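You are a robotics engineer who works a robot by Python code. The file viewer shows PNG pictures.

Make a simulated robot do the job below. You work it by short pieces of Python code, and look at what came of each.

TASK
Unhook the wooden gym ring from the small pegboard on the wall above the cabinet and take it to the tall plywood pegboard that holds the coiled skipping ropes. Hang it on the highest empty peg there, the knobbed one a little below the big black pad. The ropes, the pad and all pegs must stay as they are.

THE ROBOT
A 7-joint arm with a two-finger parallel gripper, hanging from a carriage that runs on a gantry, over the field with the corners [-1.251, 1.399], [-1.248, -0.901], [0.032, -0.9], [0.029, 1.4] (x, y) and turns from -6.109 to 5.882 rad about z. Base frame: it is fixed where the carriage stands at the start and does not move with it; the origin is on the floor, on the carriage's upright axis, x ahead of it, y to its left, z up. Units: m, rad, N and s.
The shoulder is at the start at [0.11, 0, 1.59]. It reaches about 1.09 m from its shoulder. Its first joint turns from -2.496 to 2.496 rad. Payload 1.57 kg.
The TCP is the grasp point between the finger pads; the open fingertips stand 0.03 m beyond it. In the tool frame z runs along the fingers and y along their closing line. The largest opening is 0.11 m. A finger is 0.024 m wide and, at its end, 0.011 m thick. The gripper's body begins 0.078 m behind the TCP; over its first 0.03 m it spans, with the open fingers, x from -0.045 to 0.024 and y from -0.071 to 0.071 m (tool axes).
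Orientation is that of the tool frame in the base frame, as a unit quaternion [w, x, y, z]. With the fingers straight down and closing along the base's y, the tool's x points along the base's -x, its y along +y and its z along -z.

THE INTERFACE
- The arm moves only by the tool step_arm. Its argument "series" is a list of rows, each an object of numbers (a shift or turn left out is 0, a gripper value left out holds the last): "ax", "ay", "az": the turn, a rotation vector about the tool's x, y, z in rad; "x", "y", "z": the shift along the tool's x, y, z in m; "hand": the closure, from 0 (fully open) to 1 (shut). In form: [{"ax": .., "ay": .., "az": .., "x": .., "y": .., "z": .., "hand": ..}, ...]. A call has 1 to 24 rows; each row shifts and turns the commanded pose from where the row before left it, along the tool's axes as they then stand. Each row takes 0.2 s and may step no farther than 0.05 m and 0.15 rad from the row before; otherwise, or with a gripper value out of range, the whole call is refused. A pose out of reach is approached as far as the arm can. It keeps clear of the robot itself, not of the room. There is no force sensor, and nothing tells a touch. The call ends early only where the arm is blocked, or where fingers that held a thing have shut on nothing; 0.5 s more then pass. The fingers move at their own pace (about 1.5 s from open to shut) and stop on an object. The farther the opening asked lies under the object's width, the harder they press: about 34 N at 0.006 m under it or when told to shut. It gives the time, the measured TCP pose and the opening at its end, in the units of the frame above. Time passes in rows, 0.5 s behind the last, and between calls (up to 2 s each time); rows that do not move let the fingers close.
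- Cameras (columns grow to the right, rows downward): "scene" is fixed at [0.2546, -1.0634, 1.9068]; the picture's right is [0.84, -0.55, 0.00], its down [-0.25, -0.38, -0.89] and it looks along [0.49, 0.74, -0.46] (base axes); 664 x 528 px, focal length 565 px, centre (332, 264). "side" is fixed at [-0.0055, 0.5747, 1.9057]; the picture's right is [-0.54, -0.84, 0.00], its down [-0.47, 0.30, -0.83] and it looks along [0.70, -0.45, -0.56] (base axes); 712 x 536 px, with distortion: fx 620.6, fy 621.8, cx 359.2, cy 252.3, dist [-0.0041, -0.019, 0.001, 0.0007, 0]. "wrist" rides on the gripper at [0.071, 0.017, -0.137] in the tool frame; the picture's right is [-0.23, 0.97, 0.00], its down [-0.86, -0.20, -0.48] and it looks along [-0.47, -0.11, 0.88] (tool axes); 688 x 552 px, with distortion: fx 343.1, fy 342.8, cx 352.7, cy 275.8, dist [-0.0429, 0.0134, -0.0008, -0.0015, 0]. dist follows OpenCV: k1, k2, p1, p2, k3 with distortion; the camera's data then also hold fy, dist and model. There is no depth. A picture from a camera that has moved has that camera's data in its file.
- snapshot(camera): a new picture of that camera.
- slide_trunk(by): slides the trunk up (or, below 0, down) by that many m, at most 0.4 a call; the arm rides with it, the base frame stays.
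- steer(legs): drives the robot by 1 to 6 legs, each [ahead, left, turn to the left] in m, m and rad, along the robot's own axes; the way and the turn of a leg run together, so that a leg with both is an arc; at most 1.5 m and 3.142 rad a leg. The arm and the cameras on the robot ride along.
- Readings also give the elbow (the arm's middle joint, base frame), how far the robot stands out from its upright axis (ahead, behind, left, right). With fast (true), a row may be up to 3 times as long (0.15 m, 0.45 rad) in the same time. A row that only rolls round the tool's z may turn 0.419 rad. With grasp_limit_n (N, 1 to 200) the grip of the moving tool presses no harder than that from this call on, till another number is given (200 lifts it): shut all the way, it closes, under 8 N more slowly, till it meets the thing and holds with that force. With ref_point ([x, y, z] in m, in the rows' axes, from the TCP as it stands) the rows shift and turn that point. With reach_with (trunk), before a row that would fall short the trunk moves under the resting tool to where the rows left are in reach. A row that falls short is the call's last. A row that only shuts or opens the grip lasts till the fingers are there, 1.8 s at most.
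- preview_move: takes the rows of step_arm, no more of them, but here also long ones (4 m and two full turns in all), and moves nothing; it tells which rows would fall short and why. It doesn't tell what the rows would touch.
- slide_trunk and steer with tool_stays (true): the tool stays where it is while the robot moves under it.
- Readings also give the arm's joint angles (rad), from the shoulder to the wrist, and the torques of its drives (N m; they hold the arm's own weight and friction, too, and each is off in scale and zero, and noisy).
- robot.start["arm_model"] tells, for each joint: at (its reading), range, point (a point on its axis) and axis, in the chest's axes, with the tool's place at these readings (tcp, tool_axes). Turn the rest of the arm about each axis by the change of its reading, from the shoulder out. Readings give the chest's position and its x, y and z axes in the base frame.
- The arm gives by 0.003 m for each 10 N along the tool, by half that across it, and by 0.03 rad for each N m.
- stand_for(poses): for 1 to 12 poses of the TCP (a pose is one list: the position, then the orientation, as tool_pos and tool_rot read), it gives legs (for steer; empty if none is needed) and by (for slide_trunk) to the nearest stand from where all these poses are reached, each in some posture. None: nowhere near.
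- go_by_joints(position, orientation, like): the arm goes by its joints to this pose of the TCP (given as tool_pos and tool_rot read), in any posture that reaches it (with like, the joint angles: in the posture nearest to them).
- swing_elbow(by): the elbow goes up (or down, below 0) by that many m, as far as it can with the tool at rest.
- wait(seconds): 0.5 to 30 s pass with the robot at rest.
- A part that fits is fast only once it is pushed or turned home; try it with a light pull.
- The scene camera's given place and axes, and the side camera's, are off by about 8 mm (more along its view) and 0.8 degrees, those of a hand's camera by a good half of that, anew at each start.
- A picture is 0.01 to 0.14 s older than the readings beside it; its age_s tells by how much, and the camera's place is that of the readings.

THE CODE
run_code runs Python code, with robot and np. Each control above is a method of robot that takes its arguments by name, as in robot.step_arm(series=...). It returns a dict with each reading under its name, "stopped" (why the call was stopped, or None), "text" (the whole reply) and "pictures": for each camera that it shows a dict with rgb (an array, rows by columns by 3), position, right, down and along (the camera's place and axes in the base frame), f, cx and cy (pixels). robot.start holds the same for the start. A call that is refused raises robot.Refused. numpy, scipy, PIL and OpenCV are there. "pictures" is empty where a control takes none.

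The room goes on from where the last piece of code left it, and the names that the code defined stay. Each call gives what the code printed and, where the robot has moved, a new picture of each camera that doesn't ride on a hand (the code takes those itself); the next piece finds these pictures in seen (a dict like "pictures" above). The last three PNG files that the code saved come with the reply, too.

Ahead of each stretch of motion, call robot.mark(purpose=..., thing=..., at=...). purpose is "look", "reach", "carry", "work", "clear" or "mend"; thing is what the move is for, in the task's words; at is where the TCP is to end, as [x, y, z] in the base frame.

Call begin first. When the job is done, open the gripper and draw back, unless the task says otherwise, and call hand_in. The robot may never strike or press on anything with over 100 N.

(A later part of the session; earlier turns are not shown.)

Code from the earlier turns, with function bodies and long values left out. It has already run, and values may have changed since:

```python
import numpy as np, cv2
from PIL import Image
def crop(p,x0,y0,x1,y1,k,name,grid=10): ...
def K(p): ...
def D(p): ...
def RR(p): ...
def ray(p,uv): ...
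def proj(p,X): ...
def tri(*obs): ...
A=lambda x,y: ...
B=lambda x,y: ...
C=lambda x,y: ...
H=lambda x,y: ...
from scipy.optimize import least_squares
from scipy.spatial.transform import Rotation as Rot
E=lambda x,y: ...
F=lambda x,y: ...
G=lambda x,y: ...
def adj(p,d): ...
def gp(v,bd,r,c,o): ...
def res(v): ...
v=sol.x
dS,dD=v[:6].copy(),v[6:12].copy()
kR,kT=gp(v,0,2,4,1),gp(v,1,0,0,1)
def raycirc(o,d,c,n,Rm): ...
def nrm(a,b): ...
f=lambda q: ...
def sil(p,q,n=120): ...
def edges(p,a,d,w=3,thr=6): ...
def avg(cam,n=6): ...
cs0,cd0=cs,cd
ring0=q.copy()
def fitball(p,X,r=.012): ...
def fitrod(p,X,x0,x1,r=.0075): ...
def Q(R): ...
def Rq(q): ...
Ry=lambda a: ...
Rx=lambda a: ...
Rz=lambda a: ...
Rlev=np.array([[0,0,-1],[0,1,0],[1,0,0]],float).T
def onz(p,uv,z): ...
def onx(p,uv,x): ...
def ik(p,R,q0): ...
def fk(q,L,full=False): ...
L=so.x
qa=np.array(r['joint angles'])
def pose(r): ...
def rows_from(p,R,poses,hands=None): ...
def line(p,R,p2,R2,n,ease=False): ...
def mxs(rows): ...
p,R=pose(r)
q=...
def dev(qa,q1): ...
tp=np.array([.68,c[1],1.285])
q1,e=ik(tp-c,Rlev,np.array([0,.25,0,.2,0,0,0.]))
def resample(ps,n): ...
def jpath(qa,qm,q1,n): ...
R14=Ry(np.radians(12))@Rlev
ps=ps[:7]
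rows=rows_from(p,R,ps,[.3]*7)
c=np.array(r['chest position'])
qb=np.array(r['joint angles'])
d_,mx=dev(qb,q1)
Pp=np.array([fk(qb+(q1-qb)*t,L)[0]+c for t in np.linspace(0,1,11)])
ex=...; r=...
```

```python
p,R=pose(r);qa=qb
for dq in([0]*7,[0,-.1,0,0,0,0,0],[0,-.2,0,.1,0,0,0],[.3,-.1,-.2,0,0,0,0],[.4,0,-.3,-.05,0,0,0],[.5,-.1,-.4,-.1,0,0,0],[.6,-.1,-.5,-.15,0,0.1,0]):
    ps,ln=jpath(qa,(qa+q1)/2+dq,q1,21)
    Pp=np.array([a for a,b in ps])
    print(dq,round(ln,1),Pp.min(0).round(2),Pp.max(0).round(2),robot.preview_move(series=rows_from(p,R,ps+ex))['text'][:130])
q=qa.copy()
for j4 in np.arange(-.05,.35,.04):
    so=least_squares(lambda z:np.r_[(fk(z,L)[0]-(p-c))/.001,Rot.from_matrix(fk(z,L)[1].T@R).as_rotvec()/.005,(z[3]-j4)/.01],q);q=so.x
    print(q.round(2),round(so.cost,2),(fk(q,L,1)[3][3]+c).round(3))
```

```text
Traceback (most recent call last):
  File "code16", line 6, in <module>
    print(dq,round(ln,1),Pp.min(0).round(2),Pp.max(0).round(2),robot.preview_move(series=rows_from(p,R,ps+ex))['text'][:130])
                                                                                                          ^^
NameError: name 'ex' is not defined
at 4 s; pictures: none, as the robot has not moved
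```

```python
exs=[(np.array([.81,c[1],1.278]),Rlev),(np.array([.69,c[1],1.38]),R14),(np.array([.79,c[1],1.357]),Rlev)]
for dq in([0]*7,[0,-.1,0,0,0,0,0],[0,-.2,0,.1,0,0,0],[.3,-.1,-.2,0,0,0,0],[.4,0,-.3,-.05,0,0,0],[.5,-.1,-.4,-.1,0,0,0],[.6,-.1,-.5,-.15,0,0.1,0]):
    ps,ln=jpath(qa,(qa+q1)/2+dq,q1,21)
    Pp=np.array([a for a,b in ps])
    print(dq,round(ln,1),Pp.min(0).round(2),Pp.max(0).round(2),robot.preview_move(series=rows_from(p,R,ps+exs))['text'][:130])
q=qa.copy()
for j4 in np.arange(-.05,.35,.04):
    so=least_squares(lambda z:np.r_[(fk(z,L)[0]-(p-c))/.001,Rot.from_matrix(fk(z,L)[1].T@R).as_rotvec()/.005,(z[3]-j4)/.01],q);q=so.x
    print(q.round(2),round(so.cost,2),(fk(q,L,1)[3][3]+c).round(3))
```

```text
[0, 0, 0, 0, 0, 0, 0] 9.1 [ 0.64 -0.08  1.06] [ 0.77 -0.04  1.28] every row is in reach
[0, -0.1, 0, 0, 0, 0, 0] 9.7 [ 0.64 -0.1   1.05] [ 0.73 -0.05  1.28] every row is in reach
[0, -0.2, 0, 0.1, 0, 0, 0] 10.4 [ 0.64 -0.11  1.05] [ 0.72 -0.04  1.28] every row is in reach
[0.3, -0.1, -0.2, 0, 0, 0, 0] 9.8 [ 0.64 -0.08  1.02] [ 0.72 -0.05  1.28] every row is in reach
[0.4, 0, -0.3, -0.05, 0, 0, 0] 9.2 [ 0.64 -0.08  1.06] [ 0.76 -0.02  1.28] every row is in reach
[0.5, -0.1, -0.4, -0.1, 0, 0, 0] 12.6 [ 0.64 -0.08  0.9 ] [ 0.7  -0.01  1.28] every row is in reach
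[0.6, -0.1, -0.5, -0.15, 0, 0.1, 0] 13.8 [ 0.64 -0.08  0.88] [0.71 0.03 1.28] every row is in reach
[-0.97  0.49  0.49 -0.05 -0.28 -0.3   0.2 ] 0.0 [0.307 0.067 1.362]
[-0.99  0.45  0.5  -0.01 -0.17 -0.33  0.17] 0.0 [0.301 0.065 1.344]
[-0.99  0.41  0.5   0.03 -0.08 -0.36  0.16] 0.0 [0.296 0.059 1.327]
[-0.97  0.38  0.48  0.07 -0.01 -0.4   0.18] 0.0 [0.293 0.051 1.311]
[-0.92  0.35  0.46  0.11  0.03 -0.43  0.2 ] 0.0 [0.292 0.04  1.297]
[-0.85  0.33  0.42  0.15  0.04 -0.46  0.22] 0.0 [0.292 0.03  1.284]
[-0.74  0.32  0.37  0.19  0.01 -0.49  0.25] 0.0 [0.293 0.02  1.271]
[-0.59  0.31  0.27  0.23 -0.08 -0.51  0.25] 0.0 [0.295 0.013 1.258]
[-0.26  0.3   0.01  0.26 -0.39 -0.53  0.21] 0.19 [0.296 0.017 1.245]
[-0.26  0.3   0.01  0.27 -0.39 -0.54  0.21] 9.73 [0.295 0.016 1.243]
at 4 s; pictures: scene, side
```

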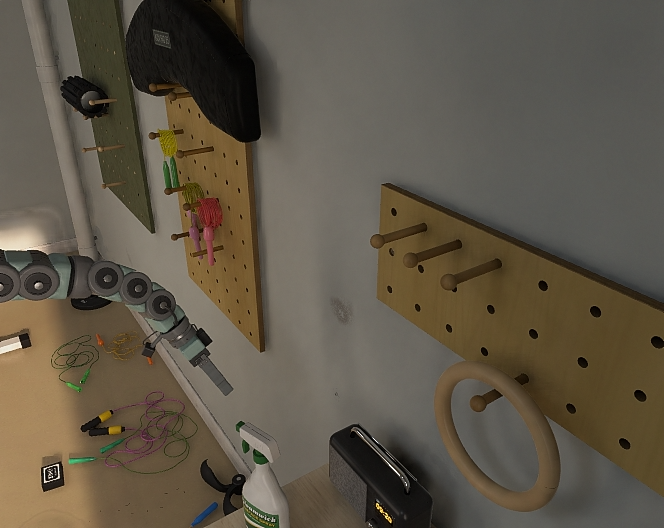

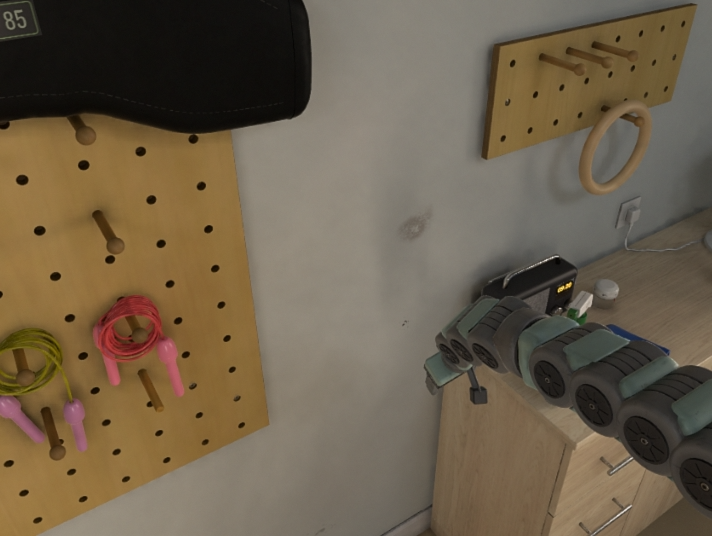

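```python
tp=np.array([.68,c[1],1.305])
q1,e=ik(tp-c,Rlev,q1)
cands=[line(p,R,tp,Rlev,14,True),jpath(qa,(qa+q1)/2+[0,-.1,0,0,0,0,0],q1,14)[0],jpath(qa,(qa+q1)/2+[0,-.1,0,0,0,0,0],q1,21)[0]]
for i,ps in enumerate(cands):
    t=robot.preview_move(series=rows_from(p,R,ps+exs))['text'];print(i,t)
    if t.startswith('every'):
        r=robot.step_arm(series=rows_from(p,R,ps));print(r['text']);break
print((fk(r['joint angles'],L,1)[2]+r['chest position']).round(3))
```

```text
0 every row is in reach
clock: 8.3
tool_pos: [0.6788, -0.0808, 1.3025]
tool_rot: [0.707, 0.001, 0.707, -0.002]
gripper_width: 0.077
joint angles: [-0.459, 0.154, 0.49, 0.377, 0.148, -0.192, 0.716]
joint torques: [-0.73, 13.54, 7.22, 3.58, -0.64, 0.7, 0.07]
elbow: [0.2174, -0.1478, 1.2221]
joints allow a turn about the tool's z of: [3.84, -3.84]
trunk travel left (down, up): [-0.443, 0.152]
robot x, y, heading: [-0.2062, -0.0871, 0.002]
stands out: [0.912, 0.14, 0.109, 0.149]
chest position: [-0.2026, -0.0804, 1.5022]
chest axes: [[1.0, 0.0, 0.0001], [0.0, 1.0, 0.0], [-0.0001, 0.0, 1.0]]
[[-0.093 -0.08   1.587]
 [-0.093 -0.08   1.502]
 [-0.084 -0.076  1.438]
 [-0.066 -0.067  1.376]
 [-0.04  -0.054  1.317]
 [-0.003 -0.07   1.266]
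 [ 0.035 -0.112  1.233]
 [ 0.09  -0.141  1.214]
 [ 0.154 -0.153  1.21 ]
 [ 0.218 -0.147  1.223]
 [ 0.272 -0.124  1.249]
 [ 0.322 -0.103  1.274]
 [ 0.382 -0.087  1.293]
 [ 0.446 -0.079  1.302]
 [ 0.506 -0.079  1.302]
 [ 0.679 -0.08   1.303]]
at 8 s; pictures: scene, side
```

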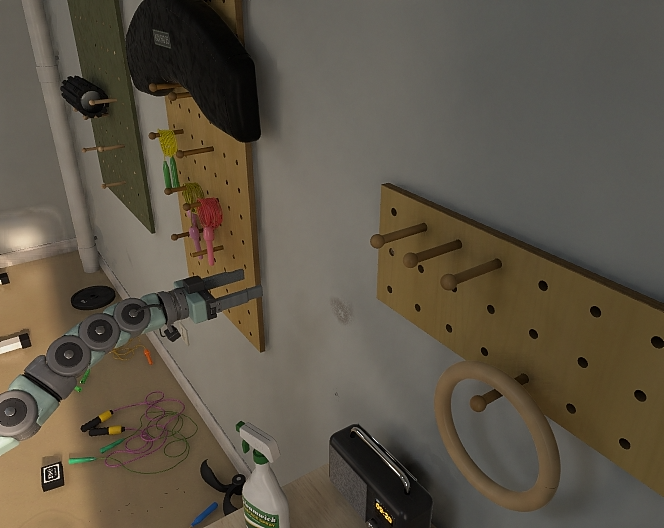

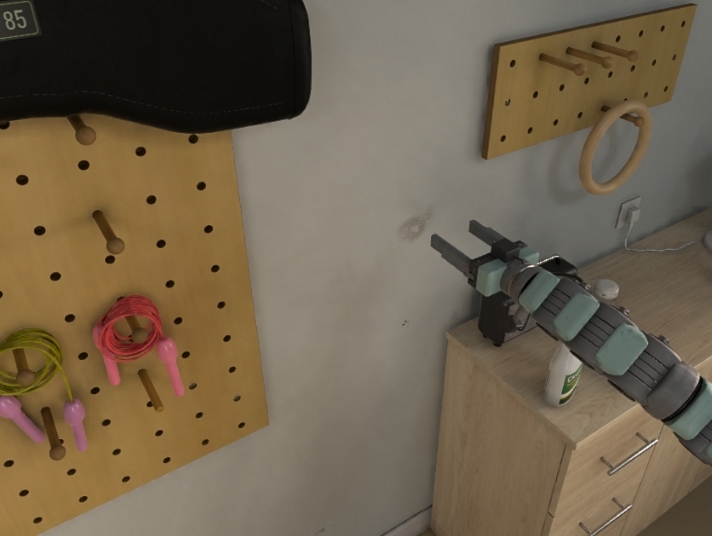

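```python
def cams(): return adj(avg('scene',4),dS),adj(avg('side',4),dD)
def overlay(pc,box,k,name,polys,grid=10):
    crop(pc,*box,k,name,grid);a=np.array(Image.open(name))
    for X in polys:
        u=(proj(pc,X)-box[:2]+.5)*k;cv2.polylines(a,[np.round(u).astype(np.int32)],True,(255,0,0),1,cv2.LINE_AA)
    Image.fromarray(a).save(name);return a
def tips(r):
    p,R=pose(r);w=r['gripper_width']/2
    return [np.array([p+R@[x,sg*y,.03] for x,y in((-.012,w),(.012,w),(.012,w+.011),(-.012,w+.011))]) for sg in(1,-1)]
def tipview(r,cc,name):
    ims=[]
    for pc in cc:
        u=proj(pc,np.vstack(tips(r))).mean(0).astype(int);ims.append(overlay(pc,(u[0]-40,u[1]-40,u[0]+40,u[1]+40),8,name,tips(r)))
    Image.fromarray(np.hstack(ims)).save(name)
r1=r;cc1=cams();tipview(r1,cc1,'a.png')
r=robot.steer(legs=[[0,-.773-r['tool_pos'][1],0]]);print(r['text'])
r2=r;cc2=cams();tipview(r2,cc2,'b.png')
w2=avg('wrist',3)
def circ(c,R_,n=np.array([1.,0,0])):
    u=np.cross(n,[0,0,1]);u/=np.linalg.norm(u);w=np.cross(n,u);t=np.linspace(0,2*np.pi,60)[:,None];return c+R_*(np.cos(t)*u+np.sin(t)*w)
_=overlay(w2,(0,0,688,552),2,'c.png',[circ(ring0[:3],.104)],20)
```

```text
clock: 12.2
tool_pos: [0.6773, -0.7852, 1.302]
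tool_rot: [0.708, 0.002, 0.706, -0.003]
gripper_width: 0.077
joint angles: [-0.457, 0.154, 0.489, 0.377, 0.147, -0.192, 0.717]
joint torques: [-0.84, 14.07, 7.31, 3.6, -0.67, 0.82, -0.01]
elbow: [0.2162, -0.8484, 1.2224]
trunk travel left (down, up): [-0.441, 0.154]
robot x, y, heading: [-0.2006, -0.7814, -0.004]
stands out: [0.911, 0.14, 0.109, 0.149]
chest position: [-0.2043, -0.7823, 1.5038]
chest axes: [[1.0, -0.003, 0.0], [0.003, 1.0, 0.0], [0.0, 0.0, 1.0]]
at 12 s; pictures: scene, side, a.png, b.png, c.png
```

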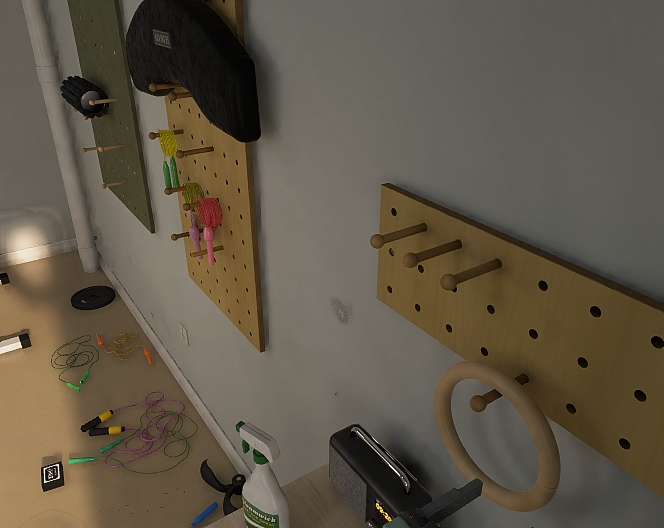

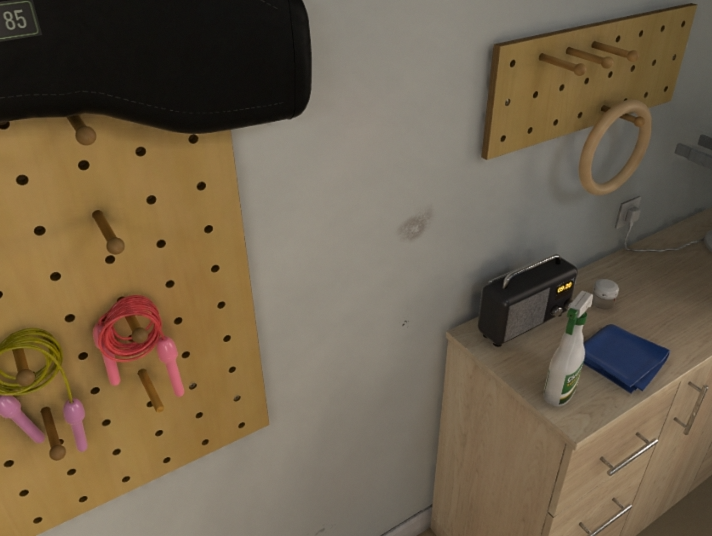

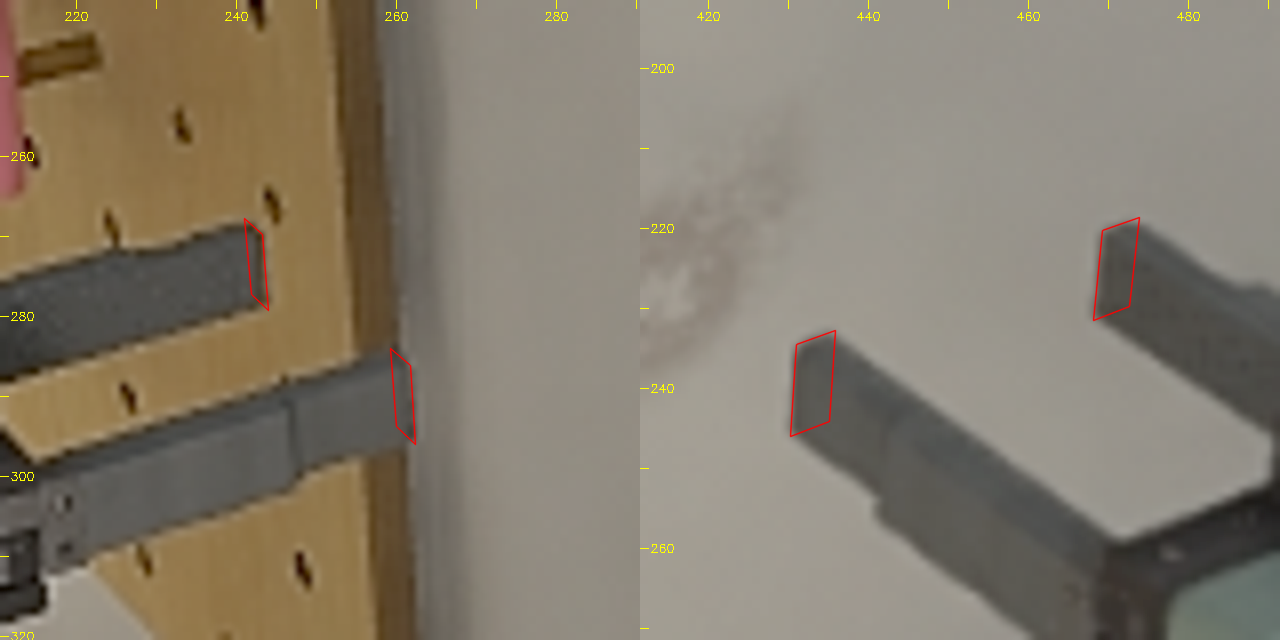

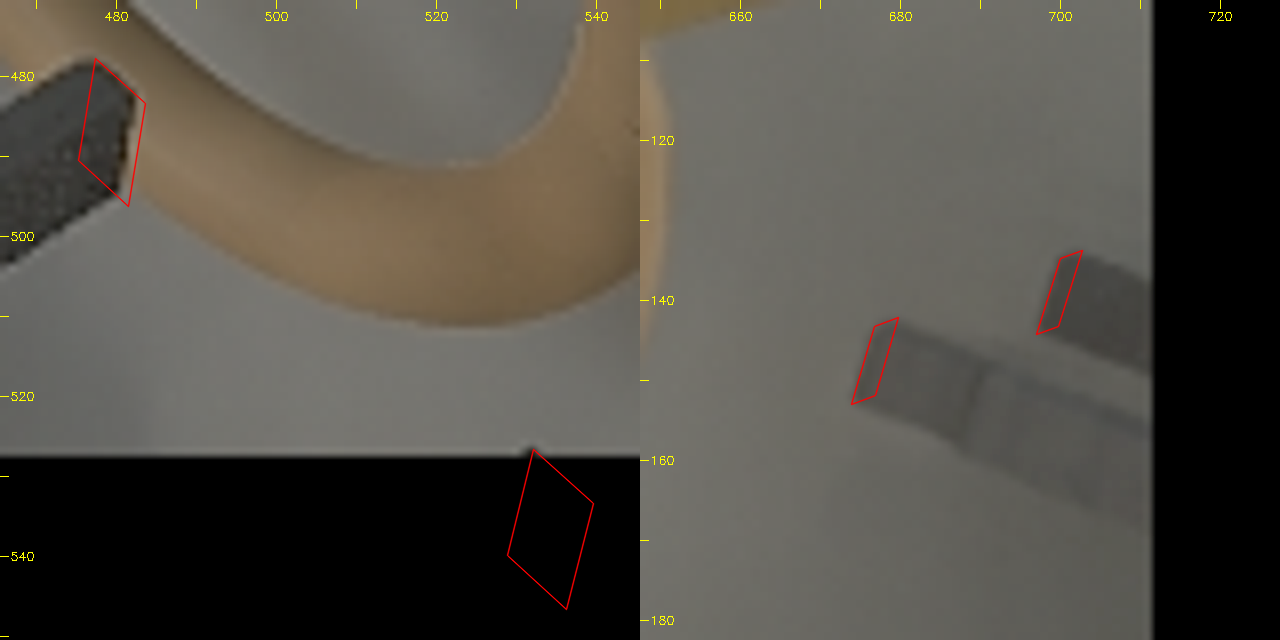

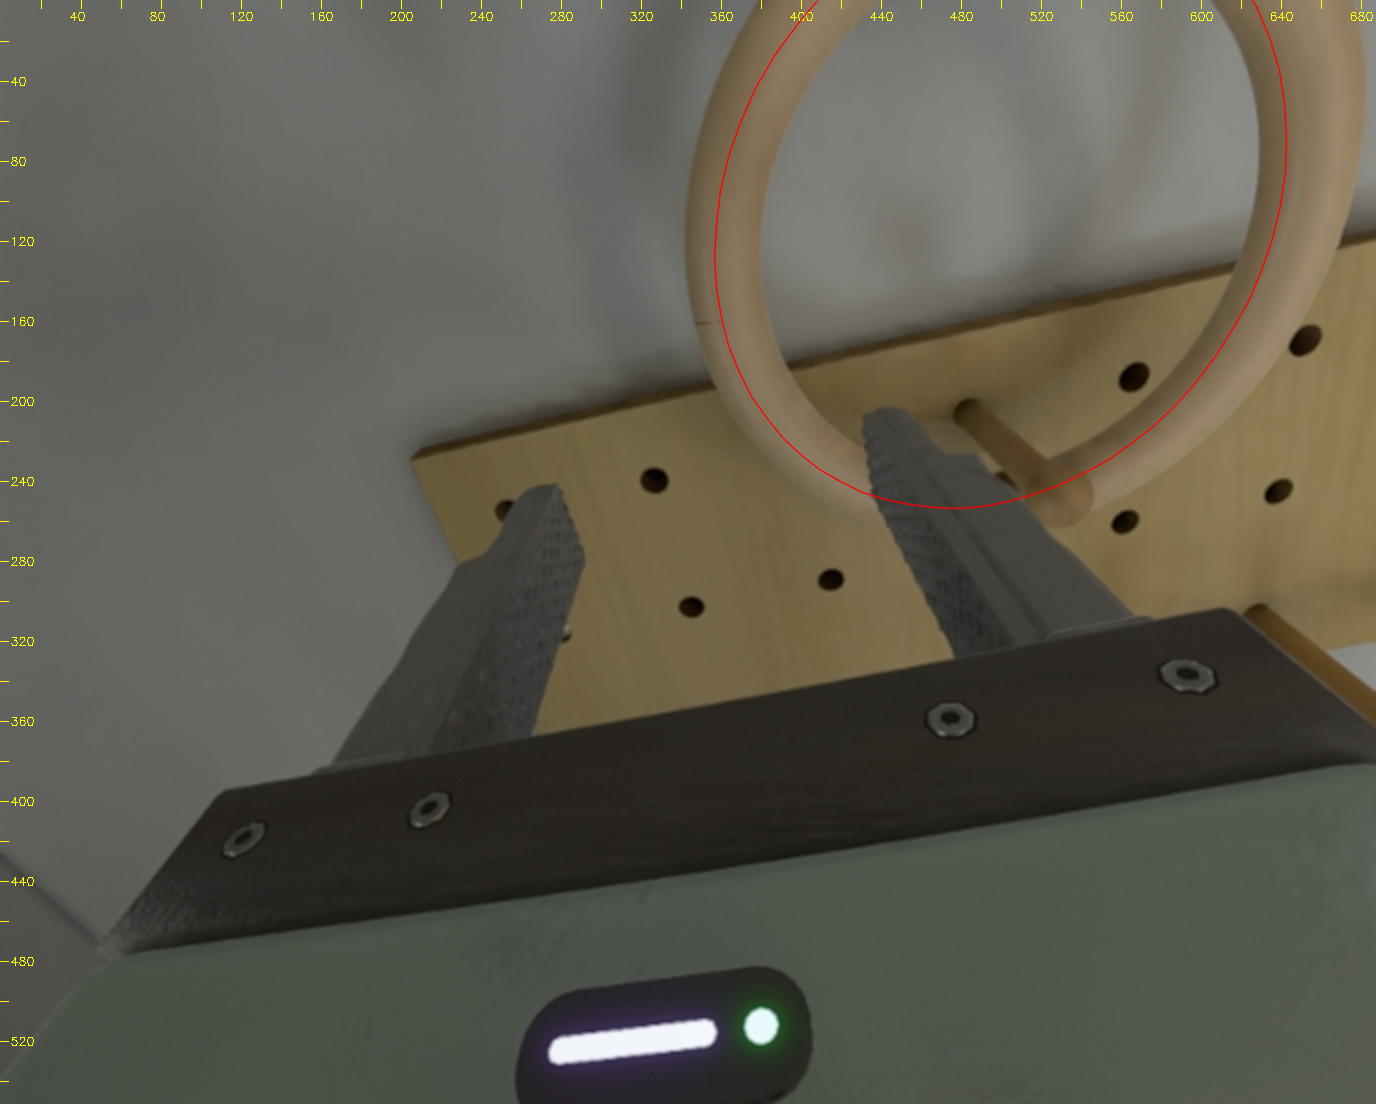

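```python
g=np.array([.810,-.773,1.278])
p,R=pose(r)
def smooth(p,R,way,n):
    # Bezier through control points, eased
    from math import comb
    Ps=[p]+[np.array(w,float) for w in way];m=len(Ps)-1;ts=np.arange(1,n+1)/n;ts=.4*ts+.6*(3*ts**2-2*ts**3)
    return [sum(comb(m,i)*t**i*(1-t)**(m-i)*Ps[i] for i in range(m+1)) for t in ts]
pp=smooth(p,R,[[.73,g[1],g[2]],g],8);ps=[(a,b) for a,(_,b) in zip(pp,line(p,R,g,Rlev,8))]
rows=rows_from(p,R,ps,[.42]*8);t=robot.preview_move(series=rows)['text'];print(t)
robot.mark(purpose='reach',thing='wooden gym ring',at=g.tolist())
if t.startswith('every'): r=robot.step_arm(series=rows);print(r['text'])
r3=r;cc3=cams();tipview(r3,cc3,'b.png');w3=avg('wrist',3);_=overlay(w3,(0,0,688,552),1,'c.png',tips(r3),40)
```

```text
every row is in reach
clock: 14.3
tool_pos: [0.8101, -0.7736, 1.2772]
tool_rot: [0.707, 0.003, 0.708, 0.0]
gripper_width: 0.064
joint angles: [-0.272, 0.344, 0.178, 0.157, 0.326, -0.038, -0.143]
joint torques: [-0.58, 19.96, 2.54, 5.48, 0.16, 1.04, -0.02]
elbow: [0.3278, -0.7684, 1.2566]
joints allow a turn about the tool's z of: [5.934, -5.934]
trunk travel left (down, up): [-0.441, 0.154]
robot x, y, heading: [-0.2007, -0.7818, -0.004]
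stands out: [1.043, 0.14, 0.104, 0.1]
chest position: [-0.2045, -0.7827, 1.5038]
chest axes: [[1.0, -0.0031, -0.0001], [0.0031, 1.0, 0.0], [0.0001, 0.0, 1.0]]
at 14 s; pictures: scene, side, b.png, c.png
```

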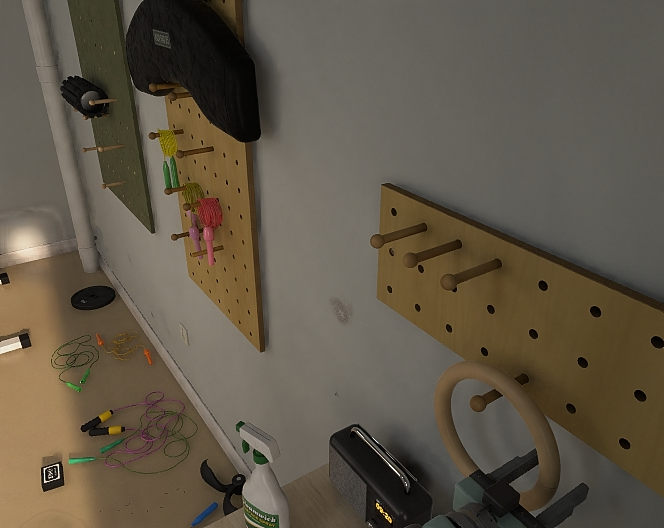

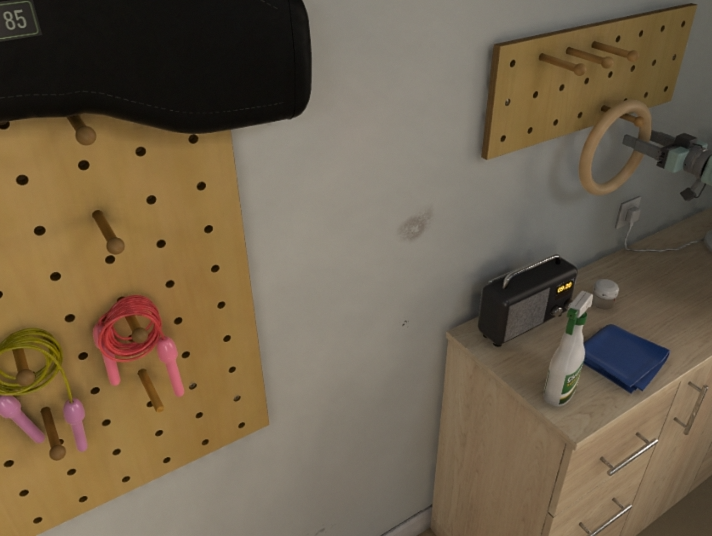

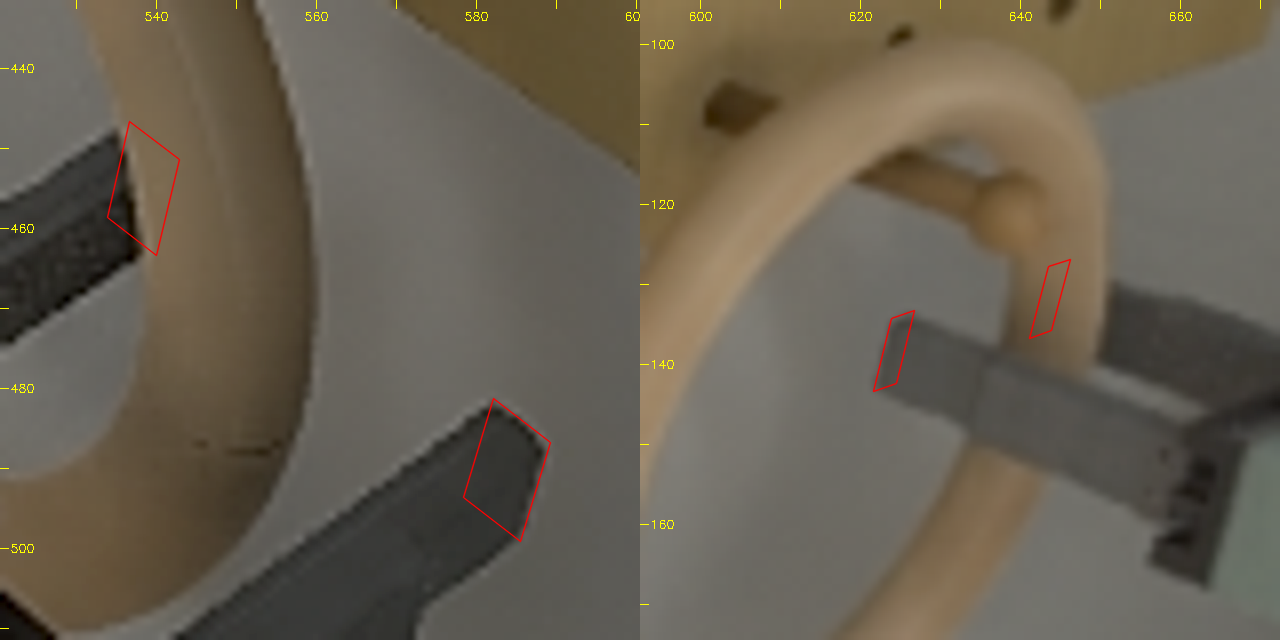

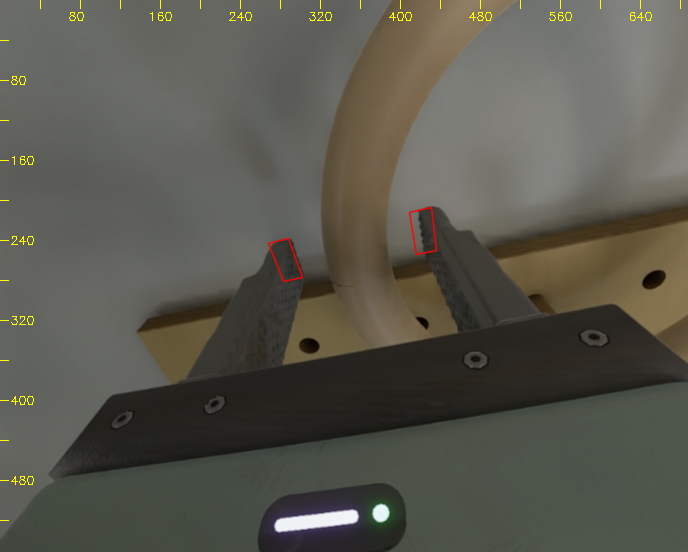

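```python
def fitring(cc,q,ws=(5,3,2.5),thr=5):
    q=np.array(q,float)
    for w in ws:
        Es=[(p,edges(p,*sil(p,q),w,thr)) for p in cc]
        rs=[ray(p,u) for p,e in Es for u in e];O=np.array([a for a,b in rs]);Dd=np.array([b for a,b in rs])
        t=np.linspace(0,2*np.pi,721)[:,None]
        def f(z):
            n=nrm(z[3],z[4]);u=np.cross(n,[0,0,1]);u/=np.linalg.norm(u);w_=np.cross(n,u);Pt=z[:3]+q[5]*(np.cos(t)*u+np.sin(t)*w_)
            V=Pt[None]-O[:,None];d2=(V**2).sum(2)-np.einsum('ijk,ik->ij',V,Dd)**2
            return (np.sqrt(d2.min(1))-q[6])/.0005
        st=least_squares(f,q[:5],loss='cauchy',x_scale=[.001]*3+[.01]*2);q[:5]=st.x
    print('ring',q[:3].round(4),'yaw,tilt deg',np.degrees(q[3:5]).round(2),len(rs),'med mm',(np.median(np.abs(st.fun))*.5).round(2))
    return q
def ringview(cc,q,name,k=4,h=110):
    ims=[]
    for pc in cc:
        u=proj(pc,q[:3])[0].astype(int);a,_=sil(pc,q);box=(u[0]-h,u[1]-h,u[0]+h,u[1]+h);crop(pc,*box,k,name,0);im=np.array(Image.open(name))
        for x in (a[::2]-box[:2]+.5)*k: cv2.circle(im,tuple(map(int,np.round(x))),1,(0,0,255),-1)
        ims.append(im)
    Image.fromarray(np.hstack(ims)).save(name)
r=robot.step_arm(series=[dict(hand=1)]);print(r['gripper_width'],r['stopped'],r['tool_pos'])
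if .02<r['gripper_width']<.035:
    robot.mark(purpose='carry',thing='wooden gym ring',at=[.68,-.773,1.375])
    p,R=pose(r);up=g+[-.004,0,.035]
    r=robot.step_arm(series=rows_from(p,R,line(p,R,up,Rlev,3)));print(r['text'])
    cc4=cams();q=ring0.copy();q[:3]+=np.array(r['tool_pos'])-p;ring4=fitring(cc4,q);r4=r;ringview(cc4,ring4,'a.png',3)
    w4=avg('wrist',3);Image.fromarray(w4['rgb']).save('c.png')
```

```text
0.0275 None [0.8106, -0.7732, 1.2777]
clock: 16.6
tool_pos: [0.8059, -0.7713, 1.3115]
tool_rot: [0.707, -0.002, 0.707, -0.002]
gripper_width: 0.0274
joint angles: [-0.358, 0.344, 0.244, 0.18, 0.316, -0.075, -0.072]
joint torques: [-1.0, 25.62, 4.28, 10.24, 0.25, 2.96, 0.37]
elbow: [0.3219, -0.7699, 1.2708]
joints allow a turn about the tool's z of: [6.109, -2.967]
trunk travel left (down, up): [-0.441, 0.154]
robot x, y, heading: [-0.2006, -0.7818, -0.004]
stands out: [1.039, 0.14, 0.118, 0.1]
chest position: [-0.2046, -0.7827, 1.5038]
chest axes: [[1.0, -0.0031, -0.0003], [0.0031, 1.0, 0.0], [0.0003, 0.0, 1.0]]
ring [ 0.8084 -0.6685  1.3125] yaw,tilt deg [0.02 0.07] 428 med mm 0.3
at 17 s; pictures: scene, side, a.png, c.png
```

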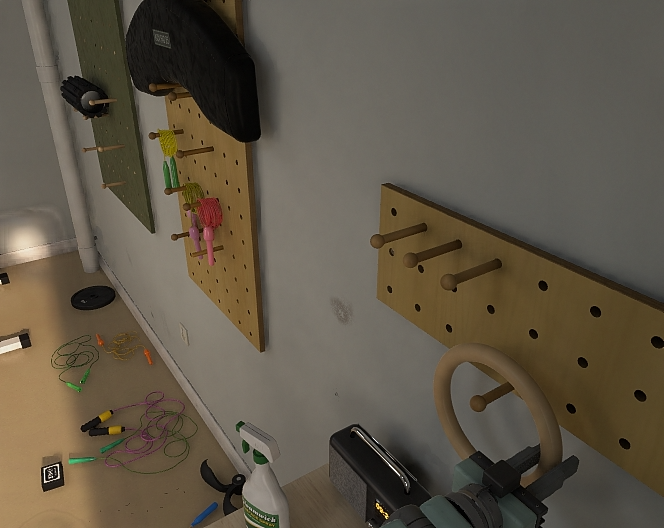

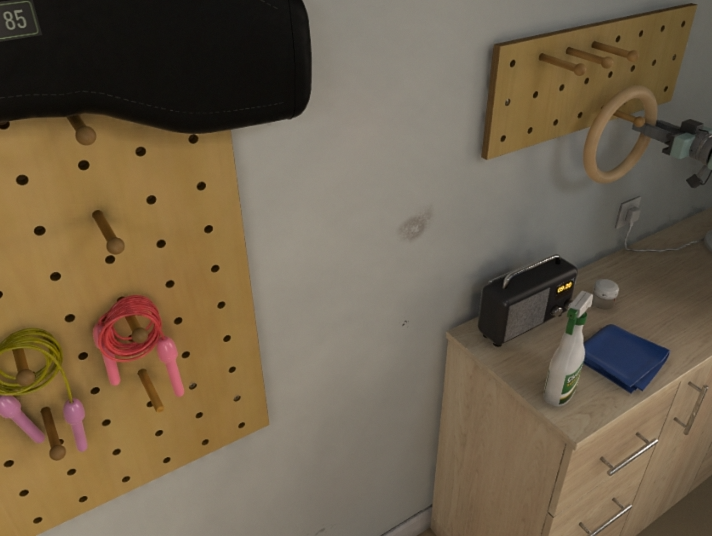

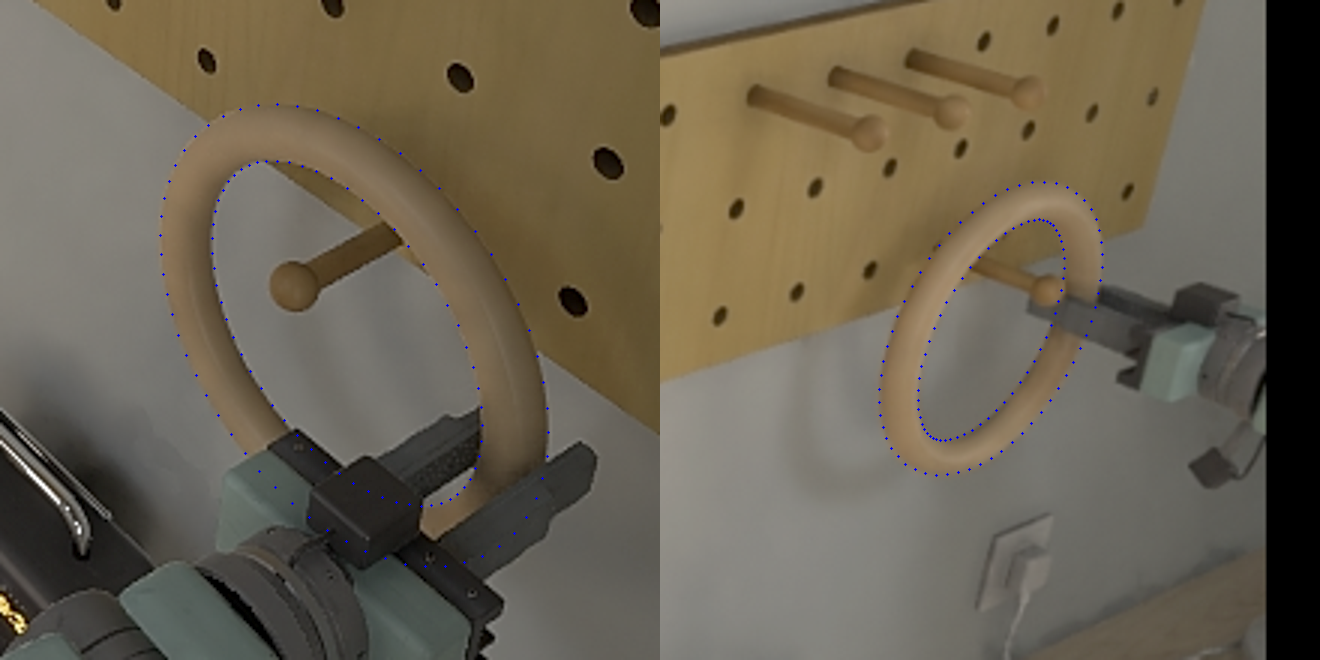

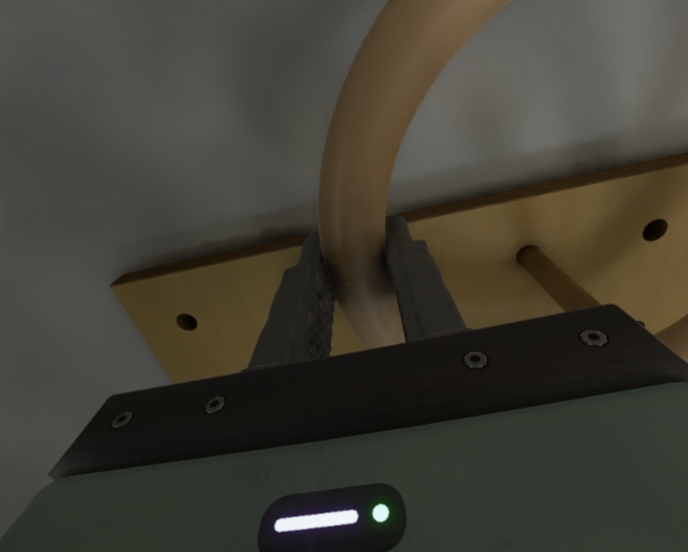

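```python
p,R=pose(r)
def inhand(r,q):
    p,R=pose(r);return R.T@(q[:3]-p),R.T@nrm(q[3],q[4])
def predict(r,ih):
    p,R=pose(r);n=R@ih[1];return np.r_[p+R@ih[0],np.arctan2(n[1],n[0]),np.arcsin(n[2]),ring0[5:]]
ih=inhand(r,ring4);print(ih)
out=np.array([.675,-.778,1.378]);Rt=Ry(np.radians(12))@Rlev
pp=smooth(p,R,[[.73,-.773,1.325],out],10);ps=[(a,b) for a,(_,b) in zip(pp,line(p,R,out,Rt,10,True))]
rows=rows_from(p,R,ps);t=robot.preview_move(series=rows)['text'];print(t)
assert t.startswith('every')
robot.mark(purpose='carry',thing='wooden gym ring',at=out.tolist())
r=robot.step_arm(series=rows);print(r['text'])
cc5=cams();ring5=fitring(cc5,predict(r,ih));r5=r;print(inhand(r,ring5));ringview(cc5,ring5,'a.png',3)
if r['stopped'] is None and np.linalg.norm(ring5[:3]-predict(r,ih)[:3])<.008:
    robot.mark(purpose='carry',thing='wooden gym ring',at=[.675,.367,1.378])
    r=robot.steer(legs=[[0,.367-r['tool_pos'][1],0]]);print(r['text'])
    cc6=cams();ring6=fitring(cc6,predict(r,ih));r6=r;print(inhand(r,ring6));ringview(cc6,ring6,'b.png',3)
```

```text
(array([-0.00162845,  0.10275265,  0.00247412]), array([-0.00115574,  0.0003387 ,  0.99999927]))
every row is in reach
clock: 19.8
tool_pos: [0.6739, -0.7788, 1.3816]
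tool_rot: [0.63, -0.001, 0.777, 0.002]
gripper_width: 0.0274
joint angles: [-0.316, 0.244, 0.435, 0.436, 0.461, -0.379, 0.368]
joint torques: [-0.93, 21.27, 5.26, 6.29, -0.69, 2.86, 0.43]
elbow: [0.2571, -0.8468, 1.2971]
joints allow a turn about the tool's z of: [3.316, -3.316]
trunk travel left (down, up): [-0.441, 0.154]
robot x, y, heading: [-0.2006, -0.7818, -0.004]
stands out: [0.91, 0.14, 0.104, 0.142]
chest position: [-0.2036, -0.782, 1.5041]
chest axes: [[1.0, -0.0031, -0.0003], [0.0031, 1.0, 0.0], [0.0003, 0.0, 1.0]]
ring [ 0.6771 -0.6746  1.3811] yaw,tilt deg [  0.34 -12.05] 406 med mm 0.22
(array([-0.00011073,  0.10417518,  0.00371028]), array([0.00217133, 0.00138277, 0.99999669]))
clock: 25.7
tool_pos: [0.6786, 0.373, 1.3813]
tool_rot: [0.63, -0.001, 0.777, 0.002]
gripper_width: 0.0274
joint angles: [-0.316, 0.244, 0.435, 0.436, 0.461, -0.379, 0.368]
joint torques: [-0.73, 21.2, 4.8, 6.52, -0.54, 2.83, 0.31]
elbow: [0.2605, 0.3045, 1.2985]
trunk travel left (down, up): [-0.443, 0.152]
robot x, y, heading: [-0.2011, 0.3722, -0.0]
stands out: [0.91, 0.14, 0.104, 0.142]
chest position: [-0.2004, 0.3688, 1.5045]
chest axes: [[1.0, -0.0031, -0.0003], [0.0031, 1.0, -0.0001], [0.0003, 0.0001, 1.0]]
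ring [0.6821 0.4764 1.3801] yaw,tilt deg [  0.36 -12.07] 438 med mm 0.38
(array([0.00056139, 0.10336314, 0.00415596]), array([0.00254811, 0.0017147 , 0.99999528]))
at 26 s; pictures: scene, side, a.png, b.png
```

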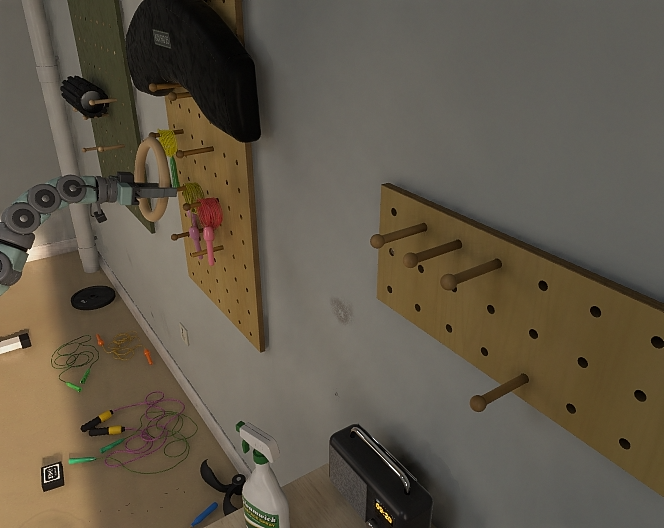

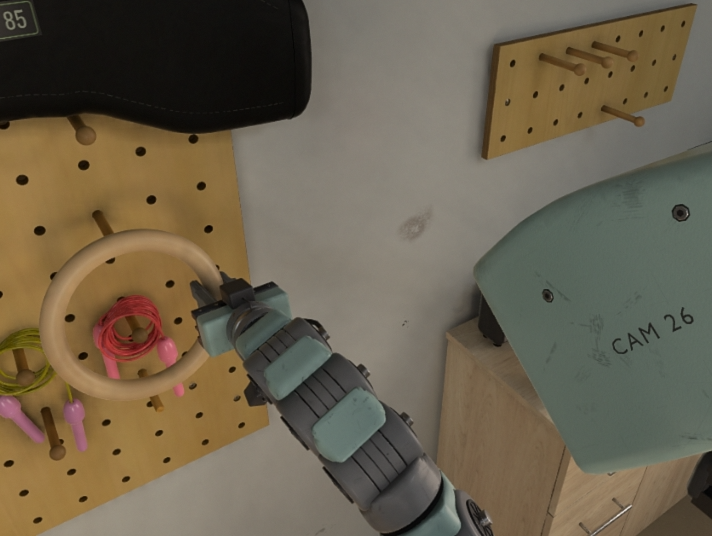

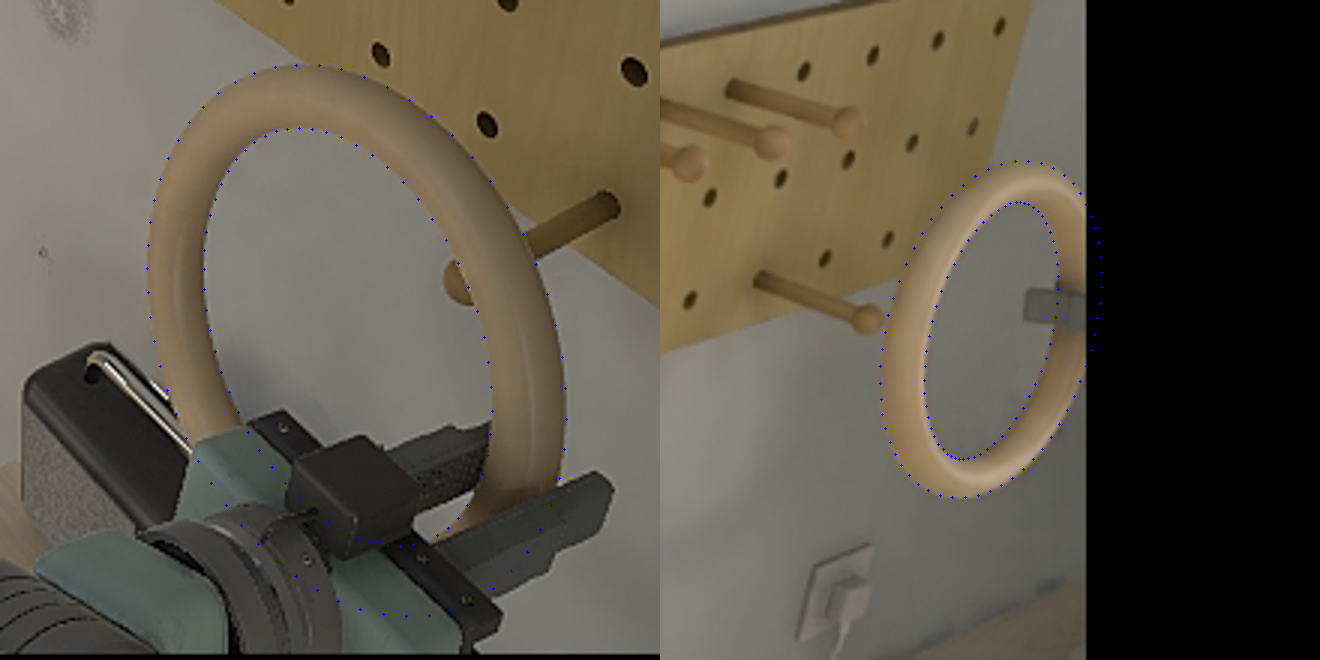

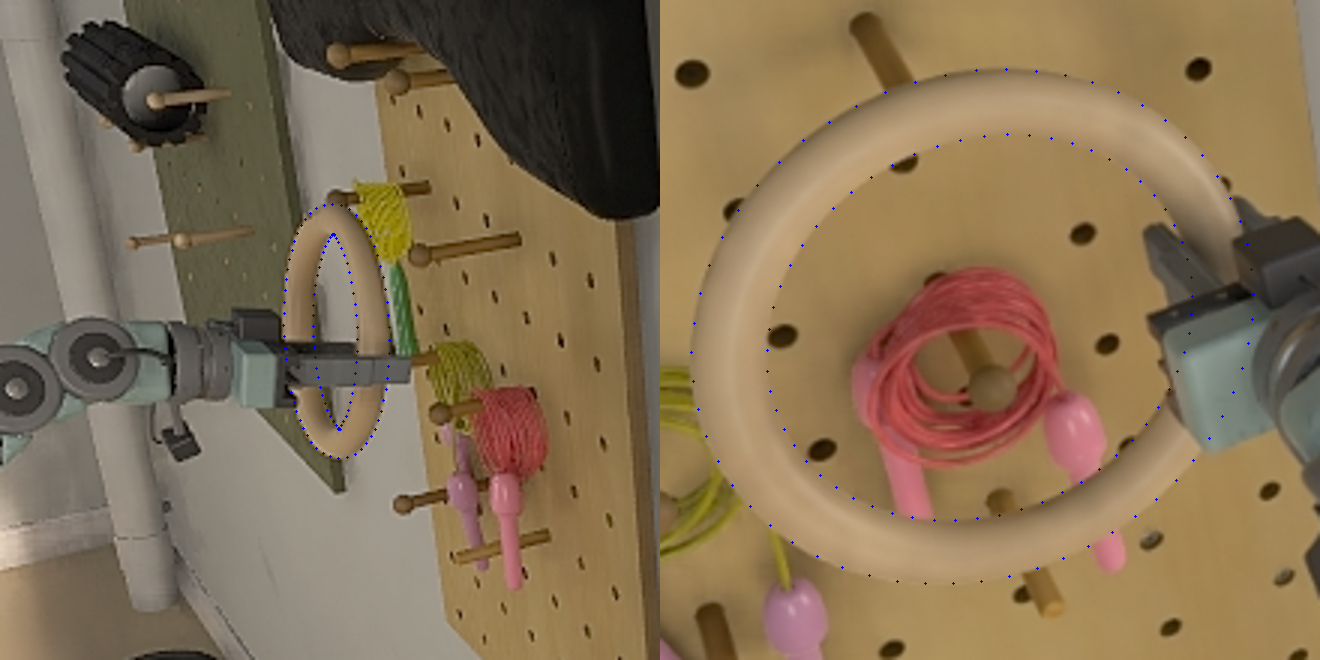

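```python
w6=avg('wrist',3)
kL=gp(v,1,2,0,1)
_=overlay(w6,(300,0,688,340),3,'c.png',[circ(kT,.012),circ(kL,.012)],20)
Z=lambda x,y:(70+x/5-.5,195+y/5-.5)
front=[Z(*a) for a in[(310,598),(240,610),(175,665),(147,725),(165,790),(230,825),(300,828),(380,803),(435,745),(448,690),(425,635),(375,605)]]
ims=[]
for x in(.800,.808,.816):
    ims.append(overlay(cs0,(180,185,232,250),8,'a.png',[np.array([onx(cd0,u,x) for u in front])]))
Image.fromarray(np.hstack(ims)).save('a.png');print(np.array([onx(cd0,u,.808) for u in front]))
```

```text
[[0.808 0.469 1.293]
 [0.808 0.49  1.298]
 [0.808 0.511 1.287]
 [0.808 0.524 1.269]
 [0.808 0.525 1.242]
 [0.808 0.51  1.22 ]
 [0.808 0.491 1.209]
 [0.808 0.465 1.206]
 [0.808 0.444 1.221]
 [0.808 0.436 1.24 ]
 [0.808 0.439 1.265]
 [0.808 0.451 1.282]]
at 26 s; pictures: c.png, a.png
```

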